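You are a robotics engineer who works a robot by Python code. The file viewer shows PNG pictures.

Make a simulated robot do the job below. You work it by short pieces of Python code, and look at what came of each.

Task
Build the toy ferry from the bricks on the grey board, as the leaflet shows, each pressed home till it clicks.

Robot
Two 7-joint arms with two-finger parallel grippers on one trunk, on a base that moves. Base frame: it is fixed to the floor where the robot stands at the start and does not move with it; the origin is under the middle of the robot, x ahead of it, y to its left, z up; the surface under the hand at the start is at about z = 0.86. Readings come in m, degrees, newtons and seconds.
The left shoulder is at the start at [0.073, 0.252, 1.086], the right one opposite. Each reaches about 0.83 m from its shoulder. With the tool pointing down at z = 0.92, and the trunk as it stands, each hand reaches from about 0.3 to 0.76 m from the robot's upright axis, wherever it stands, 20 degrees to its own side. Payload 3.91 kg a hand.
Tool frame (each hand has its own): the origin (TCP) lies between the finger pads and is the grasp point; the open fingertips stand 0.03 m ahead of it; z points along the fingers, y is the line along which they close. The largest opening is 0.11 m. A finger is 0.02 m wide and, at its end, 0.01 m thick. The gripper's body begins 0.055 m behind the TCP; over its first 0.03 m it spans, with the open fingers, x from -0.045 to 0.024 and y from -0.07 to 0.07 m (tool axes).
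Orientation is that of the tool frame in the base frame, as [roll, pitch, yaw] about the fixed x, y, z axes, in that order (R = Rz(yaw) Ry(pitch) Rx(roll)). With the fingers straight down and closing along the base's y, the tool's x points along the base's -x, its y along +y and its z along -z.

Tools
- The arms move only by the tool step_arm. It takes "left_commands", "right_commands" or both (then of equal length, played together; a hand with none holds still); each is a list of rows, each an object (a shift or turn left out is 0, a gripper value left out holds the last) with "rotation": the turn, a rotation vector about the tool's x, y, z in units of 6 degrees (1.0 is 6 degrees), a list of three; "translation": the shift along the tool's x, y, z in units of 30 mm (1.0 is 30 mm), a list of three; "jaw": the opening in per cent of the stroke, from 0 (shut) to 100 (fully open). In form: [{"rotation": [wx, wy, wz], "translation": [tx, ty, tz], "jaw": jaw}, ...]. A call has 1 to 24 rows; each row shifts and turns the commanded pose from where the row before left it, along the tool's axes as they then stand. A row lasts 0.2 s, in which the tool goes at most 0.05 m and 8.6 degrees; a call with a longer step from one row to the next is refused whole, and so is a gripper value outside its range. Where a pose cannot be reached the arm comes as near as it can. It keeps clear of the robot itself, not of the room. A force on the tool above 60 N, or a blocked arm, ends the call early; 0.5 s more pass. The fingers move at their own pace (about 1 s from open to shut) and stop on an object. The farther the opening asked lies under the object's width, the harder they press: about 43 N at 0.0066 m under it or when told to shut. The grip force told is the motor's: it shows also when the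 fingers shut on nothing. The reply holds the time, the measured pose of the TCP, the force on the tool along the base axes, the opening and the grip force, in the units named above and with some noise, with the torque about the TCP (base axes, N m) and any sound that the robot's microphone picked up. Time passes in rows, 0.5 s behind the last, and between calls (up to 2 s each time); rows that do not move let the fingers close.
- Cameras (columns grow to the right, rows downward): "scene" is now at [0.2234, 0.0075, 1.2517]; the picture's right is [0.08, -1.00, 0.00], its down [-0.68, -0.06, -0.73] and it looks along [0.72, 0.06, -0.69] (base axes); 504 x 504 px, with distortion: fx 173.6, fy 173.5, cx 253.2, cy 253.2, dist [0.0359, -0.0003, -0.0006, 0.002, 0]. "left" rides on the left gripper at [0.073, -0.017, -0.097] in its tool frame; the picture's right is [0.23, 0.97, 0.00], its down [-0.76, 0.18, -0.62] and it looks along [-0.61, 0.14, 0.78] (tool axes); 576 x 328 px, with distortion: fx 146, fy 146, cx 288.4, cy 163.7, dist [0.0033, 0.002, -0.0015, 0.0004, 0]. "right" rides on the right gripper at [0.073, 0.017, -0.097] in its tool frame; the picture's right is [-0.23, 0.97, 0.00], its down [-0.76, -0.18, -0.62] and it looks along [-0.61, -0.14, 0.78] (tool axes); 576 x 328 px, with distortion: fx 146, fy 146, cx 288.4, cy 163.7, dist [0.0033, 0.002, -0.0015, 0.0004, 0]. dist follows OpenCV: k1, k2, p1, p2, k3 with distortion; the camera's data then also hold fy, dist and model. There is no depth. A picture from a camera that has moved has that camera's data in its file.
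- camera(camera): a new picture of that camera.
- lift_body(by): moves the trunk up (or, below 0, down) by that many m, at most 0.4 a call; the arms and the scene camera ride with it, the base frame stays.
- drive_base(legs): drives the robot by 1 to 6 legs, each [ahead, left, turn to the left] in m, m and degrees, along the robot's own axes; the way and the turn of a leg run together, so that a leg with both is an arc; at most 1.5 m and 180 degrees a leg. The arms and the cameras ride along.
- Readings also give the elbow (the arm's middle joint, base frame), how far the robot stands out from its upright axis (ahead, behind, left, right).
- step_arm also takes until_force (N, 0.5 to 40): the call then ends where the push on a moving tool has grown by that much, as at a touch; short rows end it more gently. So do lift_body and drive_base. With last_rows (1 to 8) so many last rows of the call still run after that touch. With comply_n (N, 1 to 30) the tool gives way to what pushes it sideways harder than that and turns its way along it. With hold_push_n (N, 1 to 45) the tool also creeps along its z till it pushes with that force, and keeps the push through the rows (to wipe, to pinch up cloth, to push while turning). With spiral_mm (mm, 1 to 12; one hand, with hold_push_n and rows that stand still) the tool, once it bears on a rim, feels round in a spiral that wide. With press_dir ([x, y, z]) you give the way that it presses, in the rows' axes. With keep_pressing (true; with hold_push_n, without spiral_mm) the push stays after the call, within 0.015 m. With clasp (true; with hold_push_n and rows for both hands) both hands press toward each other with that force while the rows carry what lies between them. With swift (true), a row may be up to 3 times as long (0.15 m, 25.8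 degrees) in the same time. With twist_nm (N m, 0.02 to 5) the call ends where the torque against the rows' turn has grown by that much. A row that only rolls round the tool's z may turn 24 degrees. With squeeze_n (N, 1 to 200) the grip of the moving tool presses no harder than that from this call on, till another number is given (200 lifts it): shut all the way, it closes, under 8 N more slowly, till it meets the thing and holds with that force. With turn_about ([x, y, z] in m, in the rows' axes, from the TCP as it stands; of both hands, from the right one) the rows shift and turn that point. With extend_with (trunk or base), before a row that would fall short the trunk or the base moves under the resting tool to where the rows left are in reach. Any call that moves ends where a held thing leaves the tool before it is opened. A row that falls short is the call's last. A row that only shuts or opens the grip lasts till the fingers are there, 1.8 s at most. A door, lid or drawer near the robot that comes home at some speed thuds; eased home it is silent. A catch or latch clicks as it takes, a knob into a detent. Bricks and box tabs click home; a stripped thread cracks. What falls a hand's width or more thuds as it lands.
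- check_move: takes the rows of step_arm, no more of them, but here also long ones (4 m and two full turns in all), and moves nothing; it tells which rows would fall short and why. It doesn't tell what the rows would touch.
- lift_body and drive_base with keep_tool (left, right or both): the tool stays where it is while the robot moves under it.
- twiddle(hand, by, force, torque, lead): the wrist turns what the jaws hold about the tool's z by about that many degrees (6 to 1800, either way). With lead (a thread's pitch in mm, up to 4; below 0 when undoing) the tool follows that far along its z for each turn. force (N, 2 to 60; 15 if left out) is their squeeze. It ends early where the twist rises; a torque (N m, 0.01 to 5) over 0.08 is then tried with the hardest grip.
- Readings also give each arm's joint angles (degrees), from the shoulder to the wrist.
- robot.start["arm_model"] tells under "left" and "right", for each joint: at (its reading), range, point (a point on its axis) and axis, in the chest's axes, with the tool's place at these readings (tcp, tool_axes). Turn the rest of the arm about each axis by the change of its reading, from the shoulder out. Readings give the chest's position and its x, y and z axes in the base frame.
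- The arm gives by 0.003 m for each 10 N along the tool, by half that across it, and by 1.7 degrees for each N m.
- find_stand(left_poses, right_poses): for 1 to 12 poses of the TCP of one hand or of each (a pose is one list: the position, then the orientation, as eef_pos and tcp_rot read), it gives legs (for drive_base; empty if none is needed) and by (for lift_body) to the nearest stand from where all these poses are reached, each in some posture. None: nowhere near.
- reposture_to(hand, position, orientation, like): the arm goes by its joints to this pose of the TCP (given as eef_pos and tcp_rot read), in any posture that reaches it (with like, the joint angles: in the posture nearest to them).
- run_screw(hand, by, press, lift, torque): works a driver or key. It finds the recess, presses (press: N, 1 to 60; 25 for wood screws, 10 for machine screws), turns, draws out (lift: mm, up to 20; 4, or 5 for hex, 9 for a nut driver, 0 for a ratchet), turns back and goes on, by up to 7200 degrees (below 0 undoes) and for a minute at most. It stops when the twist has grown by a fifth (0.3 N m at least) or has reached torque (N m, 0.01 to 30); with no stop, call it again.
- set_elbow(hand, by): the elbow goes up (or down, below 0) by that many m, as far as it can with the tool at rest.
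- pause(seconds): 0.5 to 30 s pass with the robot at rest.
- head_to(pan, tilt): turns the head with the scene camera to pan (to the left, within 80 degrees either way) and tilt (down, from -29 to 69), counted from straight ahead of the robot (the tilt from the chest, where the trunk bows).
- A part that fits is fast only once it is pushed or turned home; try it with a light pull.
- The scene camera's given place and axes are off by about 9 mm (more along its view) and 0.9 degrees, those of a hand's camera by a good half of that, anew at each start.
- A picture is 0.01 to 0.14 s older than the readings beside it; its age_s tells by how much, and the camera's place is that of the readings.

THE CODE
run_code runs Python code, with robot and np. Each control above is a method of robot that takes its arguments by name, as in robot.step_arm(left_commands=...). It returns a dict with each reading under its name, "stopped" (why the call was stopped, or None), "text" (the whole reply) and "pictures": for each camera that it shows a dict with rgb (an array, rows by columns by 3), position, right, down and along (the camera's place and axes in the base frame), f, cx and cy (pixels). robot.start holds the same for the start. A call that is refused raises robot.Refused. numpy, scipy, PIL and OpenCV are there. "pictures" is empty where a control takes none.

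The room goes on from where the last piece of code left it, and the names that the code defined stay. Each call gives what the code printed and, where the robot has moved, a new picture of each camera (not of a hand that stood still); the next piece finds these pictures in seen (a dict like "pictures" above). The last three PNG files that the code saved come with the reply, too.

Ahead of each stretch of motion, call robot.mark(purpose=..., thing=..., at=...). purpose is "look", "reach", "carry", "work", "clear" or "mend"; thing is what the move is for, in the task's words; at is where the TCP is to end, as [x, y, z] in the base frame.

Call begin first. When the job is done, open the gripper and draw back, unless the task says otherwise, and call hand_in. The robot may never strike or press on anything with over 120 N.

Request:
begin()

```text
The code runs in /workdir/runs/start0.
clock: 0.0
left_eef_pos: [0.3323, 0.1527, 1.1218]
left_tcp_rot: [-180.0, 0.0, -180.0]
left_ft_force: [-0.3, 0.3, 0.1]
left_moment: [0.0, -0.02, -0.01]
left_grip_width: 0.1098
left_grasp_force: 0.0
left_joint angles: [138.4, 37.5, -63.2, 123.2, 124.5, -111.5, 95.9]
left_elbow: [0.3361, 0.434, 1.186]
right_eef_pos: [0.4161, -0.1163, 1.1787]
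right_tcp_rot: [179.8, 0.0, 179.8]
right_ft_force: [0.2, 0.1, -0.6]
right_moment: [0.0, 0.01, -0.01]
right_grip_width: 0.11
right_grasp_force: 0.0
right_joint angles: [145.7, 27.6, -70.7, 98.2, -60.9, 115.2, -98.8]
right_elbow: [0.3493, -0.3786, 1.2259]
trunk travel left (down, up): [-0.35, 0.164]
robot x, y, heading: [0.0013, 0.0026, 0.2]
stands out: [0.463, 0.306, 0.508, 0.453]
chest position: [0.0562, -0.0002, 1.0952]
chest axes: [[0.8595, 0.0, -0.5112], [0.0, 1.0, 0.0], [0.5112, 0.0, 0.8595]]
head pan, tilt: [4.7, 43.4]
at 0 s; pictures: scene, right, left
```

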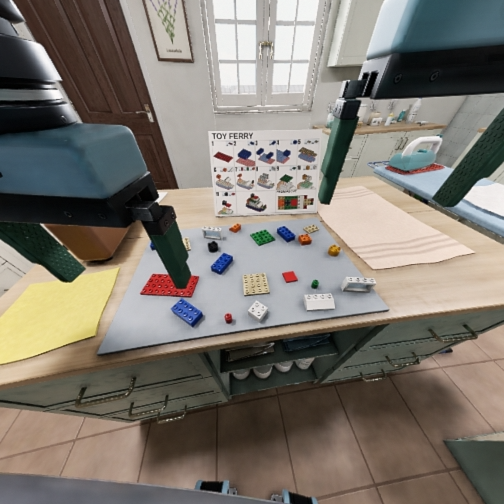

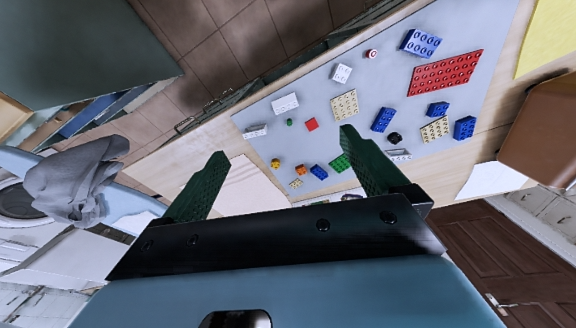

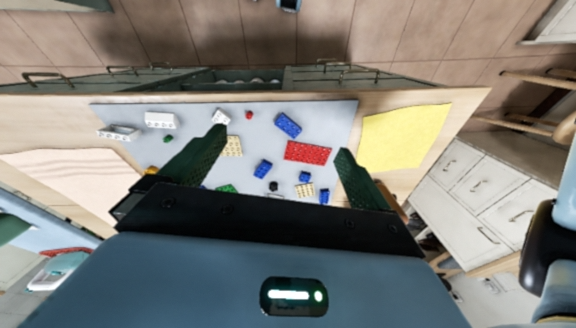

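```python
import cv2, json, os
from PIL import Image
print(robot.start.keys())
P=robot.start['pictures']
for k,v in P.items():
    print(k,{a:(b if a!='rgb' else b.shape) for a,b in v.items()})
print(json.dumps(robot.start['arm_model'],default=str))
def crop(img,x0,y0,x1,y1,s,name):
    c=img[y0:y1,x0:x1]
    c=cv2.resize(c,None,fx=s,fy=s,interpolation=cv2.INTER_CUBIC)
    Image.fromarray(c).save(name)
crop(P['scene']['rgb'],200,120,330,225,9,'a.png')
crop(P['scene']['rgb'],90,205,400,365,4,'b.png')
crop(P['right']['rgb'],220,0,520,210,4,'c.png')
print(os.listdir('.'))
print([m for m in dir(robot) if not m.startswith('_')])
```

```text
dict_keys(['stopped', 'text', 'clock', 'left_eef_pos', 'left_tcp_rot', 'left_ft_force', 'left_moment', 'left_grip_width', 'left_grasp_force', 'left_joint angles', 'left_elbow', 'right_eef_pos', 'right_tcp_rot', 'right_ft_force', 'right_moment', 'right_grip_width', 'right_grasp_force', 'right_joint angles', 'right_elbow', 'trunk travel left (down, up)', 'robot x, y, heading', 'stands out', 'chest position', 'chest axes', 'head pan, tilt', 'pictures', 'arm_model'])
scene {'position': array([0.2234, 0.0075, 1.2517]), 'right': array([ 0.0817, -0.9967,  0.    ]), 'down': array([-0.6848, -0.0561, -0.7266]), 'along': array([ 0.7242,  0.0593, -0.6871]), 'f': 173.6, 'cx': 253.2, 'cy': 253.2, 'fy': 173.5, 'dist': array([ 0.0359, -0.0003, -0.0006,  0.002 ,  0.    ]), 'model': 'radial', 'age_s': 0.109, 'rgb': (504, 504, 3)}
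right {'position': array([ 0.342 , -0.0992,  1.2767]), 'right': array([0.2281, 0.9736, 0.0012]), 'down': array([ 0.7609, -0.1791,  0.6236]), 'along': array([ 0.6074, -0.1413, -0.7817]), 'f': 146.0, 'cx': 288.4, 'cy': 163.7, 'fy': 146.0, 'dist': array([ 0.0033,  0.002 , -0.0015,  0.0004,  0.    ]), 'model': 'radial', 'age_s': 0.095, 'rgb': (328, 576, 3)}
left {'position': array([0.2608, 0.1354, 1.2192]), 'right': array([-0.2267,  0.9739,  0.0011]), 'down': array([0.7626, 0.1768, 0.6223]), 'along': array([ 0.6059,  0.142 , -0.7827]), 'f': 146.0, 'cx': 288.4, 'cy': 163.7, 'fy': 146.0, 'dist': array([ 0.0033,  0.002 , -0.0015,  0.0004,  0.    ]), 'model': 'radial', 'age_s': 0.115, 'rgb': (328, 576, 3)}
{"left": {"at": [138.37, 37.49, -63.17, 123.19, 124.46, -111.48, 95.87], "range": [[-66.0, 170.0], [-23.0, 147.0], [-147.0, 147.0], [2.0, 144.0], [-164.0, 164.0], [-115.0, 115.0], [-172.0, 172.0]], "point": [[0.02, 0.182, 0.0], [0.02, 0.252, 0.0], [0.0726, 0.3128, 0.0592], [0.1961, 0.4333, 0.2185], [0.1833, 0.346, 0.2712], [0.1271, 0.1526, 0.3268], [0.1553, 0.1526, 0.2795]], "axis": [[0.0, -1.0, 0.0], [-0.7474, 0.0, 0.6643], [-0.5271, -0.6086, -0.5931], [0.8495, -0.3581, -0.3875], [0.2689, 0.9257, -0.2661], [-0.855, 0.1022, -0.5085], [-0.5112, 0.0, 0.8595]], "slides": [false, false, false, false, false, false, false], "tcp": [0.2243, 0.1526, 0.1635], "tool_axes": [[-0.8595, 0.0, -0.5112], [0.0, 1.0, 0.0], [0.5112, 0.0, -0.8595]]}, "right": {"at": [145.74, 27.59, -70.71, 98.17, -60.92, 115.16, -98.82], "range": [[-66.0, 170.0], [-23.0, 147.0], [-147.0, 147.0], [2.0, 144.0], [-164.0, 164.0], [-115.0, 115.0], [-172.0, 172.0]], "point": [[0.02, -0.182, 0.0], [0.02, -0.252, 0.0], [0.0698, -0.2982, 0.0731], [0.1853, -0.381, 0.2602], [0.1904, -0.3033, 0.3273], [0.17, -0.1166, 0.4187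], [0.1981, -0.1166, 0.3714]], "axis": [[0.0, -1.0, 0.0], [0.8265, 0.0, -0.563], [0.499, -0.4631, 0.7325], [-0.8662, -0.2928, 0.405], [-0.0975, 0.8939, 0.4376], [-0.8493, 0.1545, -0.5048], [0.5111, 0.0009, -0.8595]], "slides": [false, false, false, false, false, false, false], "tcp": [0.2671, -0.1164, 0.2554], "tool_axes": [[-0.8595, 0.0012, -0.5111], [0.0006, 1.0, 0.0013], [0.5111, 0.0009, -0.8595]]}}
['now.json', '.link', '.new', 'a.png', '.mark', 'c.png', '.shown', 'printed.txt', 'pics', 'b.png']
['Refused', 'start']
at 0 s; pictures: a.png, b.png, c.png
```

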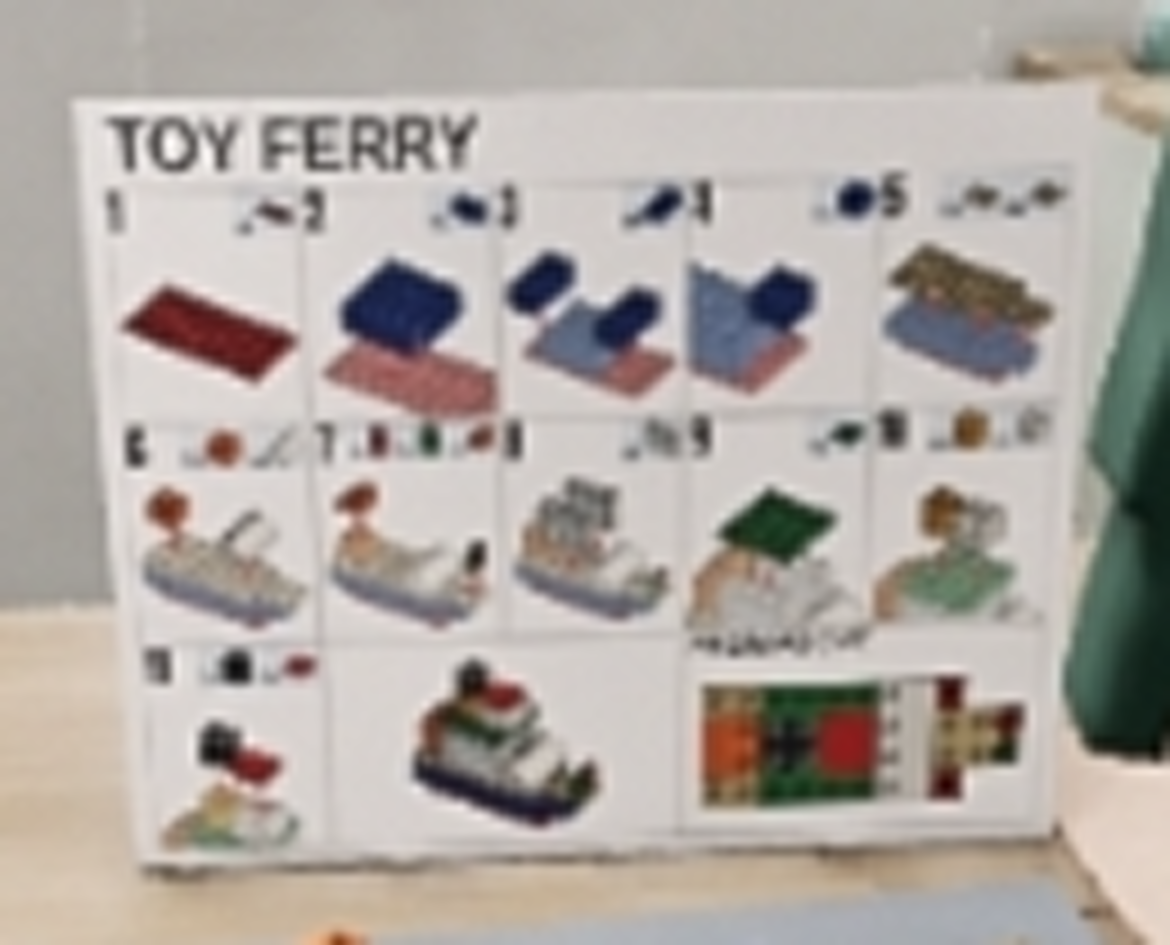

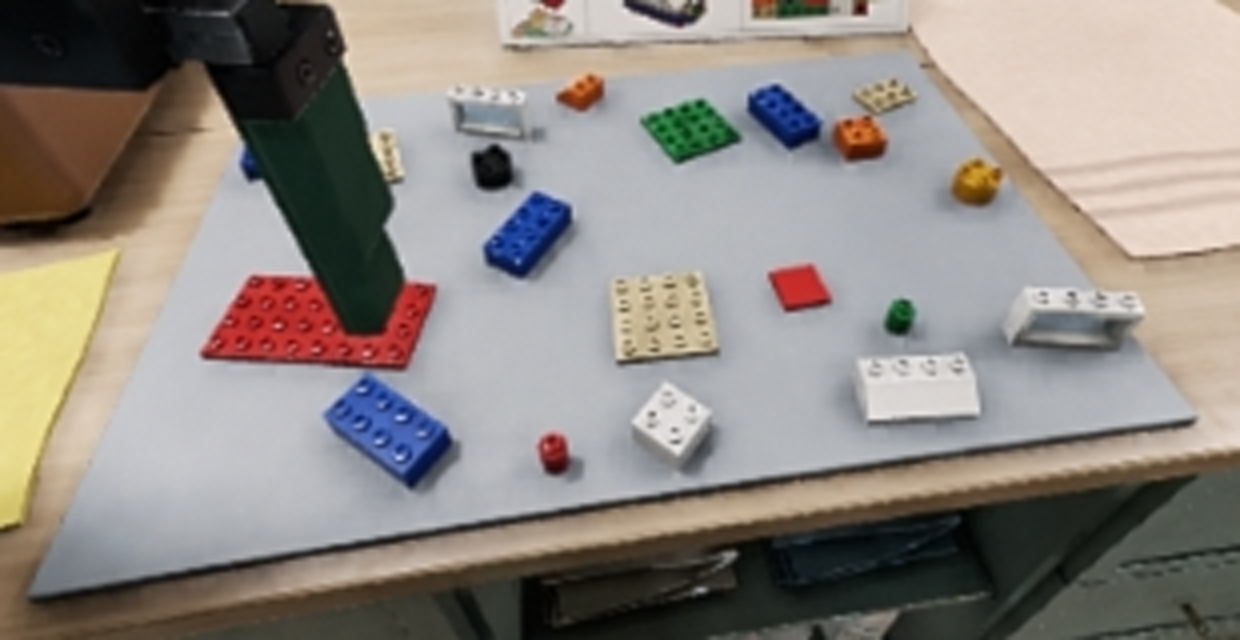

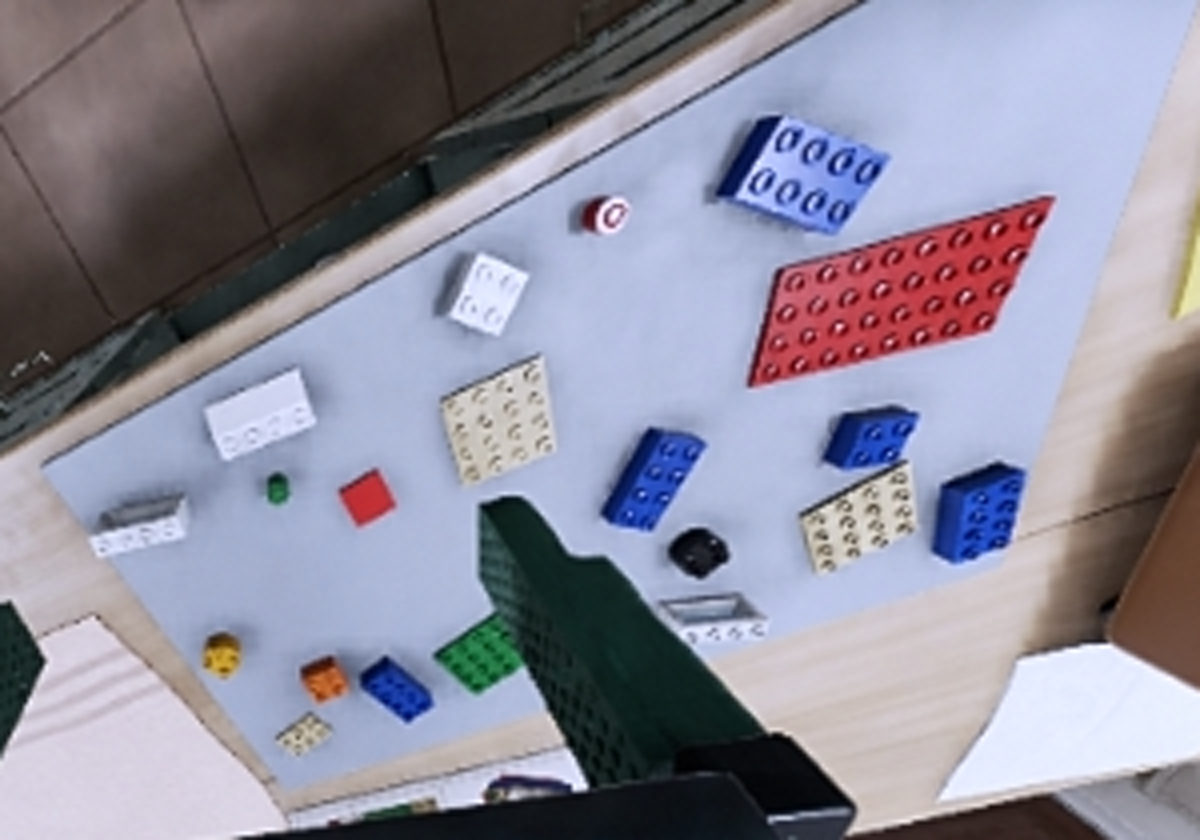

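```python
from scipy.spatial.transform import Rotation as Rot
np.set_printoptions(precision=4,suppress=True,linewidth=160)
def camR(c):
    R=np.stack([c['right'],c['down'],c['along']],1)
    u,s,vt=np.linalg.svd(R); return u@vt
def Kmat(c): return np.array([[c['f'],0,c['cx']],[0,c.get('fy',c['f']),c['cy']],[0,0,1.]])
def proj(c,X):
    X=np.asarray(X,float); sh=X.shape[:-1]
    Y=(X.reshape(-1,3)-c['position'])@camR(c)
    z=np.maximum(Y[:,2],1e-4); x=Y[:,0]/z; y=Y[:,1]/z
    k1,k2,p1,p2,k3=c['dist']; r2=np.minimum(x*x+y*y,30)
    f=1+k1*r2+k2*r2**2+k3*r2**3
    xd=x*f+2*p1*x*y+p2*(r2+2*x*x); yd=y*f+p1*(r2+2*y*y)+2*p2*x*y
    return np.stack([c['f']*xd+c['cx'],c.get('fy',c['f'])*yd+c['cy']],-1).reshape(sh+(2,))
def ray(c,uv):
    uv=np.asarray(uv,float).reshape(-1,1,2)
    n=cv2.undistortPointsIter(uv,Kmat(c),np.array(c['dist'],float),None,None,(cv2.TERM_CRITERIA_COUNT,50,0)).reshape(-1,2)
    d=np.c_[n,np.ones(len(n))]@camR(c).T
    return d/np.linalg.norm(d,axis=1,keepdims=True)
def onz(c,uv,z):
    d=ray(c,uv); t=(z-c['position'][2])/d[:,2]
    return c['position']+d*t[:,None]
def rect(c,O,U,V,w,h,res,img=None):
    # picture of plane O+u*U+v*V
    u=(np.arange(int(w/res))+.5)*res; v=(np.arange(int(h/res))+.5)*res
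    X=np.asarray(O)+u[None,:,None]*np.asarray(U)+v[:,None,None]*np.asarray(V)
    p=proj(c,X).astype(np.float32)
    return cv2.remap(c['rgb'] if img is None else img,p[...,0],p[...,1],cv2.INTER_CUBIC)
def top(c,z,x0,x1,y0,y1,res,grid=0.05):
    im=rect(c,[x1,y1,z],[0,-1,0],[-1,0,0],y1-y0,x1-x0,res).copy()
    im=np.clip(im,0,255).astype(np.uint8)
    if grid:
        for x in np.arange(np.ceil(x0/grid)*grid,x1,grid):
            r=int((x1-x)/res); cv2.line(im,(0,r),(12,r),(255,0,255),1); cv2.putText(im,'%.3f'%x,(14,r+4),0,.4,(255,0,255),1)
            for y in np.arange(np.ceil(y0/grid)*grid,y1,grid):
                cv2.circle(im,(int((y1-y)/res),r),1,(255,0,255),-1)
        for y in np.arange(np.ceil(y0/grid)*grid,y1,grid):
            q=int((y1-y)/res); cv2.line(im,(q,0),(q,12),(255,0,255),1); cv2.putText(im,'%.3f'%y,(q-18,24),0,.4,(255,0,255),1)
    return im
def save(im,n): Image.fromarray(np.clip(im,0,255).astype(np.uint8)).save(n)
def avg(cam,n=8):
    ps=[robot.camera(camera=cam)['pictures'][cam] for i in range(n)]
    c=dict(ps[-1]); c['rgb']=np.mean([p['rgb'].astype(np.float32) for p in ps],0)
    for k in ['position','right','down','along']: c[k]=np.mean([p[k] for p in ps],0)
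    c['all']=ps
    return c
S0=avg('scene',8); R0=avg('right',8); L0=avg('left',8)
print([p['position'] for p in S0['all']]); print([p['position'] for p in R0['all']])
print(np.std([p['rgb'] for p in S0['all']],0).mean(),np.std([p['rgb'] for p in R0['all']],0).mean(),np.std([p['rgb'] for p in L0['all']],0).mean())
for n,c in zip('abc',[S0,R0,L0]): save(top(c,0.865,0.30,0.85,-0.35,0.40,0.0006),n+'.png')
```

```text
[array([0.2234, 0.0075, 1.2517]), array([0.2234, 0.0075, 1.2517]), array([0.2234, 0.0075, 1.2517]), array([0.2234, 0.0075, 1.2517]), array([0.2234, 0.0075, 1.2517]), array([0.2234, 0.0075, 1.2517]), array([0.2234, 0.0075, 1.2517]), array([0.2234, 0.0075, 1.2517])]
[array([ 0.342 , -0.0992,  1.2767]), array([ 0.342 , -0.0992,  1.2767]), array([ 0.342 , -0.0992,  1.2767]), array([ 0.342 , -0.0992,  1.2767]), array([ 0.342 , -0.0992,  1.2767]), array([ 0.342 , -0.0992,  1.2767]), array([ 0.342 , -0.0992,  1.2767]), array([ 0.342 , -0.0992,  1.2767])]
0.6908108378197425 4.733899783755194 5.656838439355081
at 0 s; pictures: a.png, b.png, c.png
```

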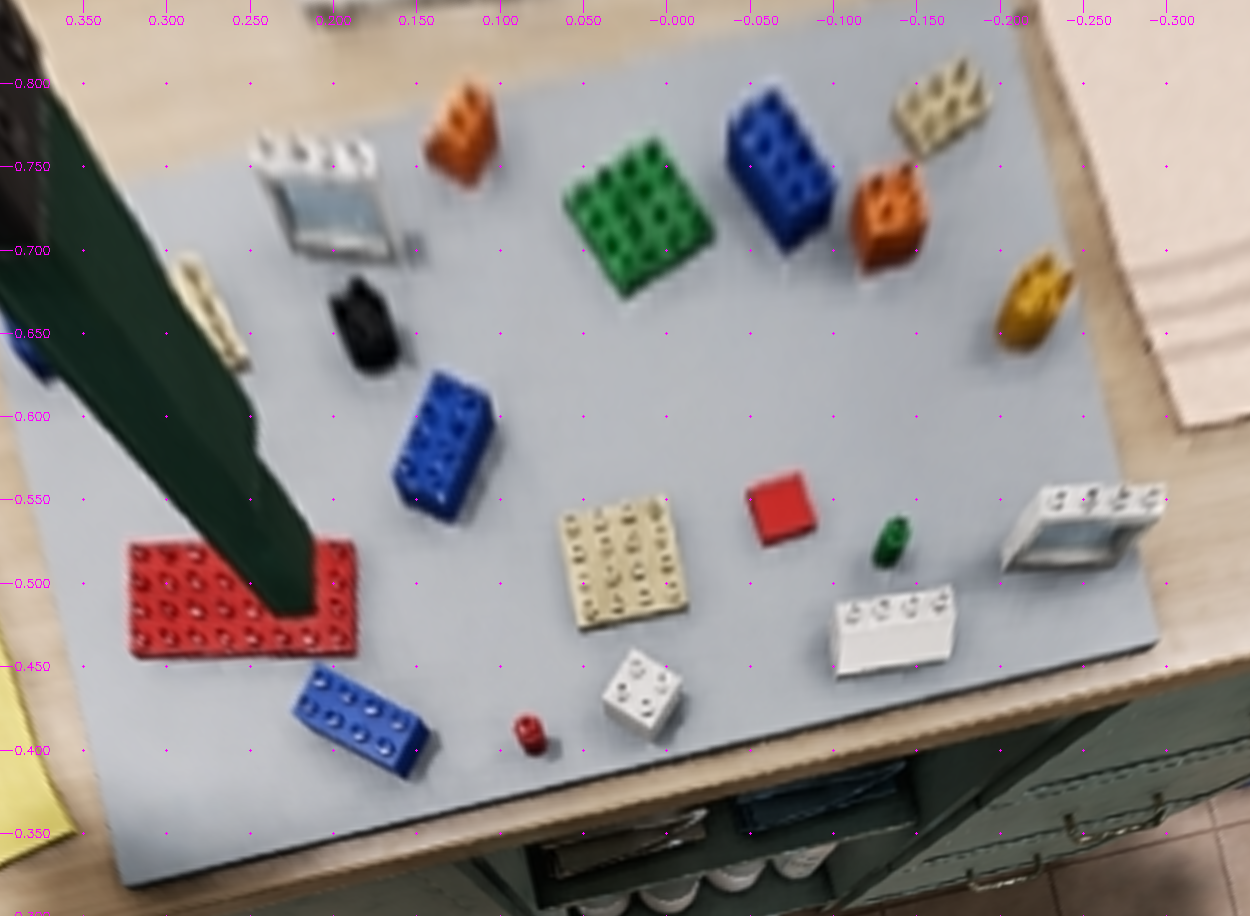

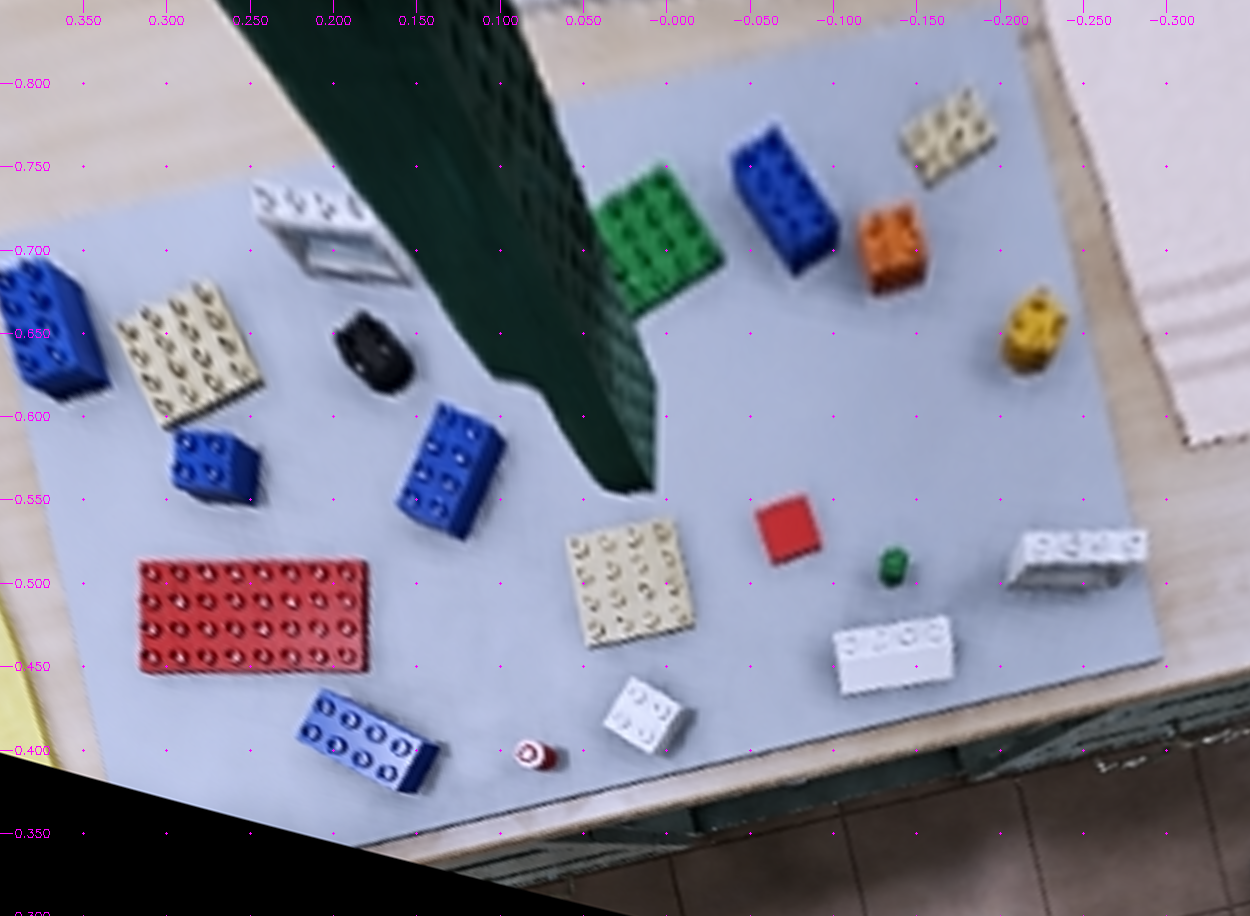

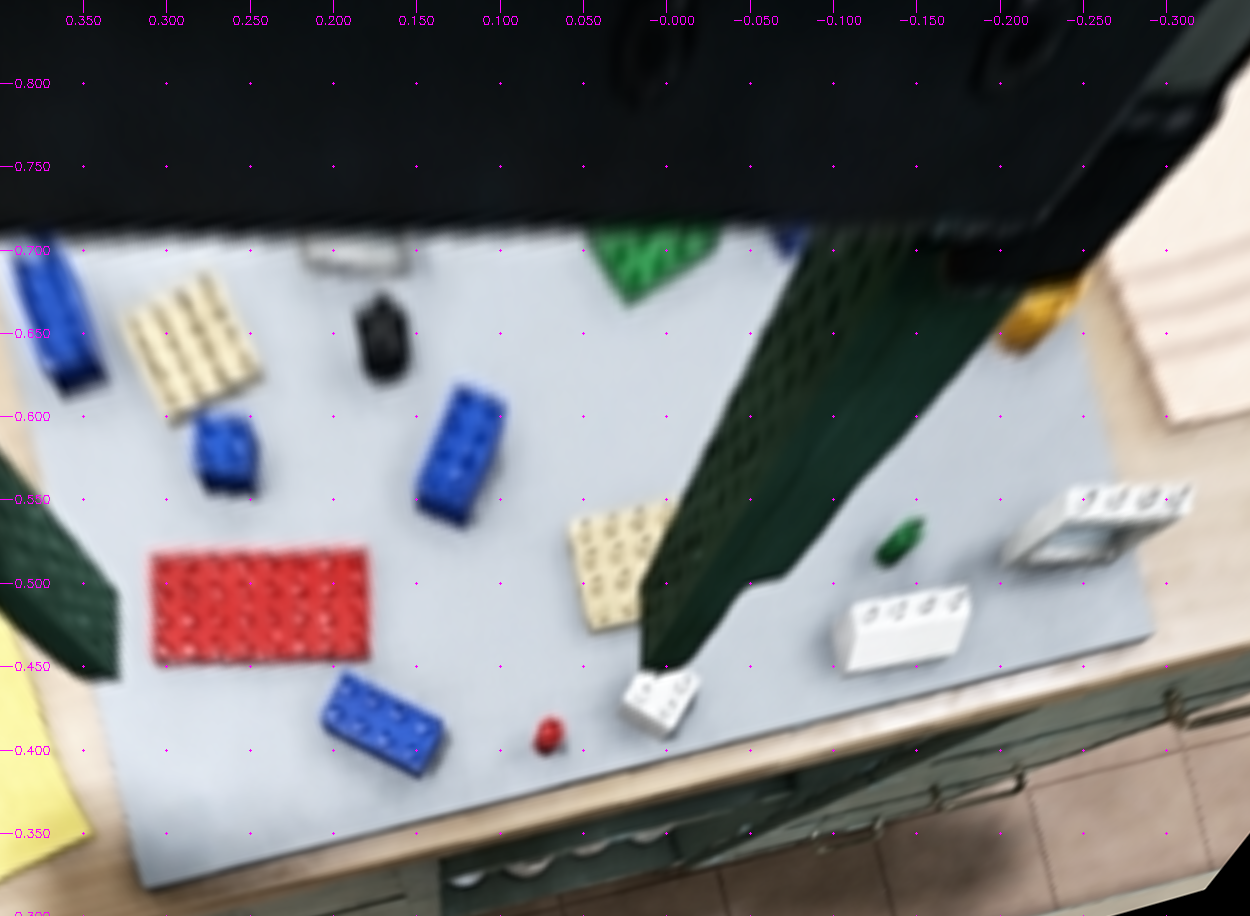

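```python
crop(S0['rgb'].astype(np.uint8),0,300,504,504,3,'a.png')
crop(L0['rgb'].astype(np.uint8),100,0,480,120,4,'b.png')
parts0=dict(red=(0.485,0.245),bA=(0.41,0.17),bB=(0.565,0.125),bC=(0.645,0.355),bD=(0.73,-0.07),b22=(0.568,0.262),tA=(0.50,0.02),tB=(0.635,0.28),t23=(0.77,-0.168),o22=(0.70,-0.133),ws=(0.455,-0.135),rr=(0.40,0.072),gr=(0.513,-0.133),os=(0.75,0.115),wA=(0.695,0.185),wB=(0.51,-0.235),gp=(0.705,0.008),yr=(0.645,-0.215),w22=(0.42,0.005),kr=(0.635,0.168),rt=(0.535,-0.072))
Lp=[[*parts0[k],0.90,180,0,180] for k in ['red','bA','bC','os','rr','wA','kr']]+[[0.6,0,0.95,180,0,90]]
Rp=[[*parts0[k],0.90,180,0,180] for k in ['bD','t23','ws','wB','gp','w22','yr']]+[[0.6,0,0.95,180,0,-90]]
r=robot.find_stand(left_poses=Lp,right_poses=Rp); print(r['text'])
# leaflet corners in scene picture
for uv in [(215.5,216.3),(317.5,212.8)]: print(onz(S0,[uv],0.86))
```

```text
legs: None
by: None
[[0.8493 0.2186 0.86  ]]
[[ 0.9113 -0.2138  0.86  ]]
at 0 s; pictures: scene, a.png, b.png
```

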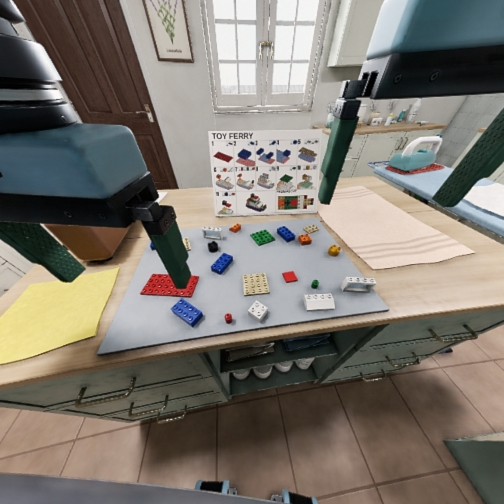

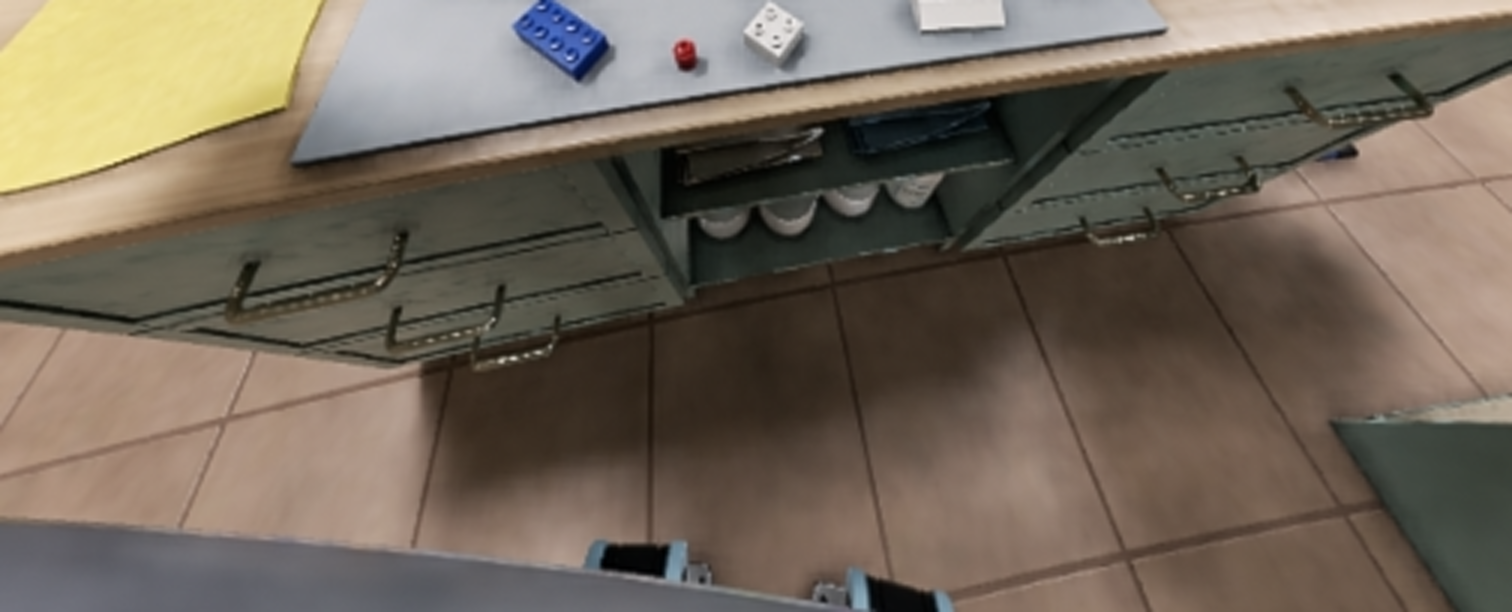

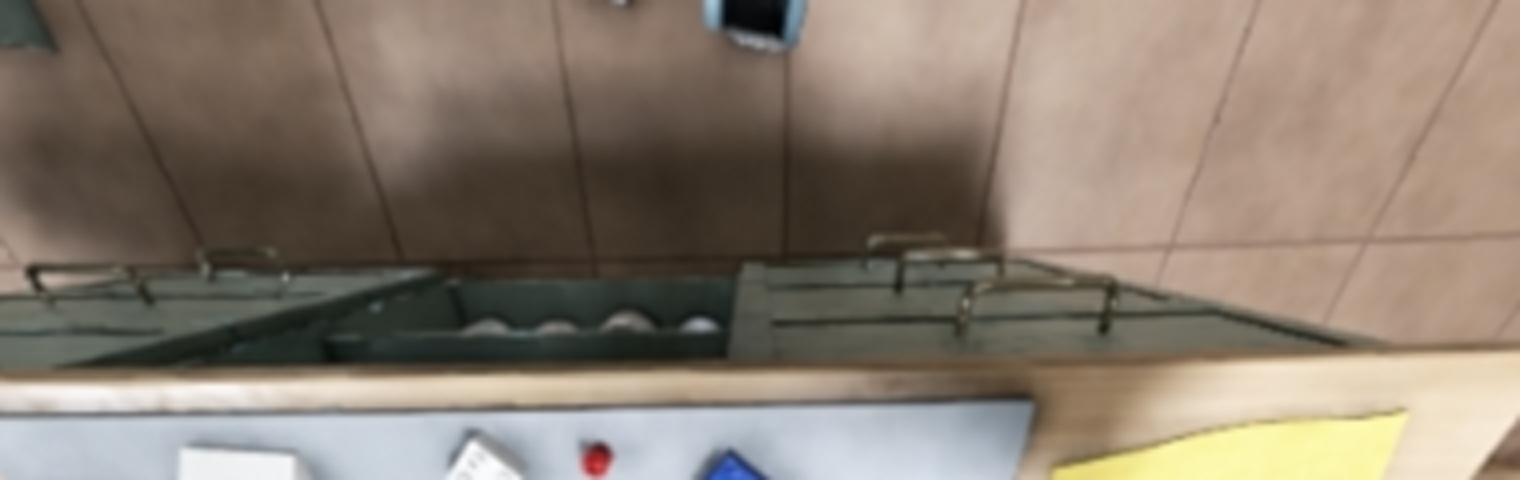

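```python
def tri(obs):
    A=np.zeros((3,3)); b=np.zeros(3)
    for c,uv in obs:
        d=ray(c,[uv])[0]; M=np.eye(3)-np.outer(d,d); A+=M; b+=M@c['position']
    X=np.linalg.solve(A,b)
    return X,[proj(c,X)-uv for c,uv in obs]
print('knee',tri([(S0,(212,481)),(L0,(288.5,11.5))]))
for z in [0,0.2,0.4,0.5,0.6]: print(z,onz(S0,[(212,481),(300,494)],z).ravel(),onz(L0,[(288.5,11.5)],z))
print('handle',tri([(S0,(78,405.5)),(L0,(377.5,70))]),tri([(S0,(131,391)),(L0,(342,71))]))
print('edge',onz(S0,[(0,386),(250,343),(500,307)],0.86))
AM=robot.start['arm_model']
def rpy2R(r): return Rot.from_euler('xyz',r,degrees=True).as_matrix()
def fk(h,q,cp,cR,allpts=False):
    m=AM[h]; R=np.eye(3); t=np.zeros(3); pts=[];axs=[]
    for i in range(7):
        a=np.array(m['axis'][i]); a=a/np.linalg.norm(a); p=np.array(m['point'][i])
        pts.append(cp+cR@(R@p+t)); axs.append(cR@R@a)
        Ri=Rot.from_rotvec(a*np.radians(q[i]-m['at'][i])).as_matrix()
        t=R@(p-Ri@p)+t; R=R@Ri
    P=cp+cR@(R@np.array(m['tcp'])+t); RR=cR@R@np.array(m['tool_axes']).T
    return (P,RR,np.array(pts),np.array(axs)) if allpts else (P,RR)
cp0=np.array(robot.start['chest position']); cR0=np.array(robot.start['chest axes']).T
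for h in ['left','right']:
    P_,R_,pts,axs=fk(h,robot.start[h+'_joint angles'],cp0,cR0,True); print(h,P_,Rot.from_matrix(R_).as_euler('xyz',degrees=True)); print(pts)
```

```text
knee (array([0.156 , 0.1151, 0.4496]), [array([ 1.2337, -4.3517]), array([ 0.8251, -2.6316])])
0 [ 0.1073  0.1779  0.      0.1081 -0.1941  0.    ] [[0.106 0.101 0.   ]]
0.2 [ 0.1258  0.1507  0.2     0.1265 -0.1619  0.2   ] [[0.1314 0.1067 0.2   ]]
0.4 [ 0.1444  0.1234  0.4     0.1449 -0.1297  0.4   ] [[0.1568 0.1123 0.4   ]]
0.5 [ 0.1536  0.1098  0.5     0.1541 -0.1136  0.5   ] [[0.1695 0.1151 0.5   ]]
0.6 [ 0.1629  0.0962  0.6     0.1633 -0.0975  0.6   ] [[0.1822 0.1179 0.6   ]]
handle (array([0.2529, 0.3805, 0.7541]), [array([ 0.7023, -0.7113]), array([ 0.4078, -0.4412])]) (array([0.2791, 0.2893, 0.749 ]), [array([-0.7196,  0.9116]), array([-0.4654,  0.6228])])
edge [[ 0.2642  0.4543  0.86  ]
 [ 0.3606  0.0257  0.86  ]
 [ 0.4995 -0.5496  0.86  ]]
left [0.3324 0.1525 1.1211] [ 179.9513   -0.0196 -179.9756]
[[0.0734 0.1818 1.085 ]
 [0.0734 0.2518 1.085 ]
 [0.1488 0.3126 1.109 ]
 [0.3364 0.4331 1.1829]
 [0.3523 0.3458 1.2347]
 [0.3324 0.1524 1.3111]
 [0.3325 0.1524 1.256 ]]
right [ 0.4162 -0.1168  1.1779] [179.9916  -0.0556 179.9387]
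[[ 0.0734 -0.1822  1.085 ]
 [ 0.0734 -0.2522  1.085 ]
 [ 0.1536 -0.2984  1.1223]
 [ 0.3486 -0.3813  1.2239]
 [ 0.3872 -0.3035  1.279 ]
 [ 0.4164 -0.1168  1.3679]
 [ 0.4163 -0.1169  1.3129]]
at 0 s; pictures: none, as the robot has not moved
```

```python
def Rdown(yaw):  # tool down, tool x pointing to base azimuth yaw
    return rpy2R([180,0,yaw])
def row(p0,R0,p1,R1,jaw=None):
    d={'translation':(R0.T@(np.asarray(p1)-p0)/0.03).tolist(),'rotation':(Rot.from_matrix(R0.T@R1).as_rotvec(degrees=True)/6).tolist()}
    if jaw is not None: d['jaw']=float(jaw)
    return d
r=robot.camera(camera='scene'); print(r.keys())
ST=robot.start
def pose(h,r=None):
    r=r or ST
    return np.array(r[h+'_eef_pos']),rpy2R(r[h+'_tcp_rot'])
def chk(h,poses,start=None):
    p,R=start or pose(h); rows=[]
    for p1,R1 in poses:
        rows.append(row(p,R,p1,R1)); p,R=np.asarray(p1,float),R1
    return robot.check_move(**{h+'_commands':rows})
off=np.array([0.11,0.04,0])
def T(k,yaw,z=0.90): return (np.array([*parts0[k],z])-off,Rdown(yaw))
r=chk('left',[T('red',90,0.95),T('red',90)]); print(r.keys()); print(r['text'])
for h,k,y in [('left','bA',156),('left','bA',66),('left','os',135),('left','bC',109),('left','rr',180),('right','bA',156),('right','ws',187),('right','ws',7),('right','t23',124),('right','t23',-56),('right','wB',92),('right','wB',-88)]:
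    r=chk(h,[T(k,y,0.97),T(k,y)]); print(h,k,y,r['text'])
```

```text
dict_keys(['stopped', 'text', 'taken', 'pictures'])
dict_keys(['stopped', 'text', 'every row is in reach', 'pictures'])
every row is in reach
left bA 156 left hand would fall short: row 1, 2 (row 1: the arm would meet the robot's body; short by 0.074 m and 11.0 degrees; another posture of the arm reaches the last pose; with extend_with the robot looks for a place from which the rows are in reach)
left bA 66 every row is in reach
left os 135 every row is in reach
left bC 109 every row is in reach
left rr 180 left hand would fall short: row 1, 2 (row 1: the arm would meet the robot's body; short by 0.098 m and 0.0 degrees; another posture of the arm reaches the last pose; with extend_with the robot looks for a place from which the rows are in reach)
right bA 156 right hand would fall short: row 1, 2 (row 1: the arm would meet the other arm; short by 0.119 m and 8.0 degrees; the last pose is in reach with the trunk moved by 0.05 m; with extend_with the robot looks for a place from which the rows are in reach)
right ws 187 every row is in reach
right ws 7 every row is in reach
right t23 124 every row is in reach
right t23 -56 right hand would fall short: row 1, 2 (row 1: joint 6, 7 at its end (1 is at the shoulder); short by 0.185 m and 69.0 degrees; another posture of the arm reaches the last pose; with extend_with the robot looks for a place from which the rows are in reach)
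right wB 92 every row is in reach
right wB -88 right hand would fall short: row 1, 2 (row 1: joint 6, 7 at its end (1 is at the shoulder); short by 0.069 m and 25.0 degrees; another posture of the arm reaches the last pose; with extend_with the robot looks for a place from which the rows are in reach)
at 0 s; pictures: scene
```

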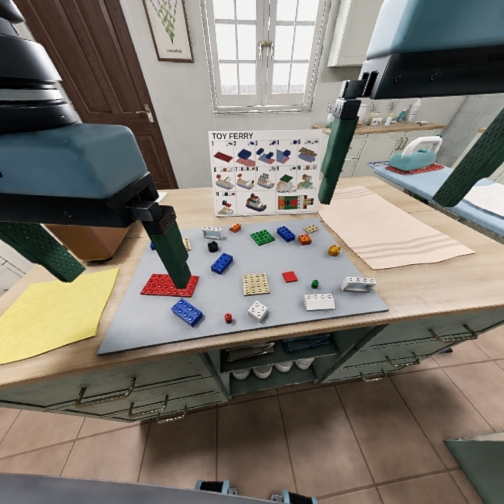

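```python
import shutil,sys,importlib
print(sys.version,cv2.__version__,os.cpu_count(),[importlib.util.find_spec(m) is not None for m in ['numba','torch','matplotlib','skimage']])
# leaflet plane from its corners
cs=np.array([(207.6,130.7),(322.3,129.0),(317.5,212.8),(215.2,216.2)])
from scipy.optimize import least_squares
def lf(p):
    O=np.array([p[0],p[1],0.862]); U=np.array([np.sin(p[2]),-np.cos(p[2]),0]); N=np.array([np.cos(p[2]),np.sin(p[2]),0]); V=N*np.sin(p[3])+np.array([0,0,np.cos(p[3])])
    return O,U,V,np.array([O+V*p[5],O+V*p[5]+U*p[4],O+U*p[4],O])
s=least_squares(lambda p:(proj(S0,lf(p)[3])-cs).ravel(),[0.85,0.22,0.15,0.3,0.42,0.3]); print(s.x,np.degrees(s.x[2:4]),s.fun); LF=s.x; print(lf(LF)[3])
off=np.array([0.10,0.03,0])
for h,k,y in [('left','bA',66),('left','os',135),('left','os',45),('left','rr',90),('left','w22',55),('left','w22',145),('left','tA',100),('right','ws',187),('right','t23',124),('right','gp',123),('right','bD',122),('right','wB',182)]:
    r=chk(h,[T(k,y,0.97),T(k,y)]); print(h,k,y,r['text'][:230])
```

```text
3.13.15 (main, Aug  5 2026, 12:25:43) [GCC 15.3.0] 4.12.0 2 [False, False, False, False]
[0.8454 0.2196 0.1461 0.5401 0.4367 0.3115] [ 8.3715 30.944 ] [ 0.2035  0.1767  0.0732 -0.1939 -0.0952 -0.1492 -0.223   0.16  ]
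[[ 1.0039  0.2429  1.1292]
 [ 1.0675 -0.1891  1.1292]
 [ 0.909  -0.2125  0.862 ]
 [ 0.8454  0.2196  0.862 ]]
left bA 66 every row is in reach
left os 135 every row is in reach
left os 45 every row is in reach
left rr 90 every row is in reach
left w22 55 every row is in reach
left w22 145 every row is in reach
left tA 100 every row is in reach
right ws 187 every row is in reach
right t23 124 every row is in reach
right gp 123 every row is in reach
right bD 122 every row is in reach
right wB 182 every row is in reach
at 0 s; pictures: scene
```

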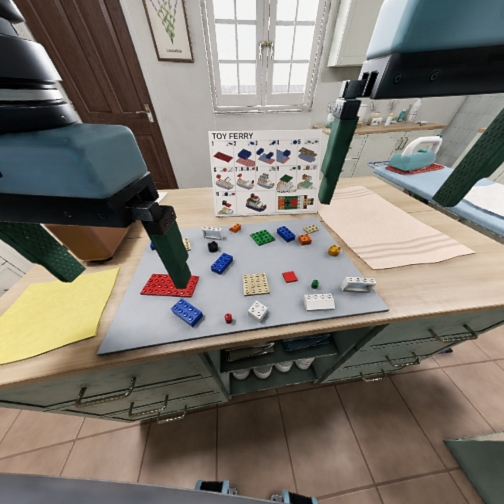

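```python
LOG=[]
def upd(r):
    global ST
    ST=r; return r
robot.mark(purpose='reach',thing='bricks on the grey board',at=[0.516,-0.086,1.179])
r=upd(robot.drive_base(legs=[[0.10,0.03,0]])); print(r['text'])
S1=avg('scene',4); R1=avg('right',8); L1=avg('left',8)
def leaf(c,res=0.0003,LFp=None):
    O,U,V,C=lf(LF if LFp is None else LFp)
    return rect(c,C[0]-U*0.02+V*0.02,U,-V,0.48,0.35,res)
save(leaf(S1,0.0004),'a.png')
save(top(S1,0.87,0.30,0.85,-0.35,0.40,0.0006),'b.png')
```

```text
clock: 1.5
left_eef_pos: [0.4334, 0.1825, 1.122]
left_tcp_rot: [-180.0, 0.0, -180.0]
left_ft_force: [0.0, -0.1, 0.0]
left_moment: [-0.01, -0.02, -0.04]
left_grip_width: 0.1098
left_grasp_force: 0.1
left_joint angles: [138.4, 37.5, -63.2, 123.2, 124.5, -111.5, 95.9]
left_elbow: [0.4347, 0.4613, 1.1857]
right_eef_pos: [0.5155, -0.0857, 1.1785]
right_tcp_rot: [179.9, 0.0, 179.8]
right_ft_force: [0.4, -0.1, -0.2]
right_moment: [-0.03, -0.03, -0.03]
right_grip_width: 0.11
right_grasp_force: 0.1
right_joint angles: [145.7, 27.6, -70.7, 98.2, -60.9, 115.2, -98.8]
right_elbow: [0.4496, -0.3527, 1.2225]
trunk travel left (down, up): [-0.35, 0.164]
robot x, y, heading: [0.098, 0.028, -0.2]
stands out: [0.464, 0.306, 0.508, 0.453]
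chest position: [0.1564, 0.0304, 1.0953]
chest axes: [[0.859, -0.0001, -0.5119], [0.0, 1.0, -0.0003], [0.5119, 0.0002, 0.859]]
head pan, tilt: [4.7, 43.4]
at 2 s; pictures: scene, right, left, a.png, b.png
```

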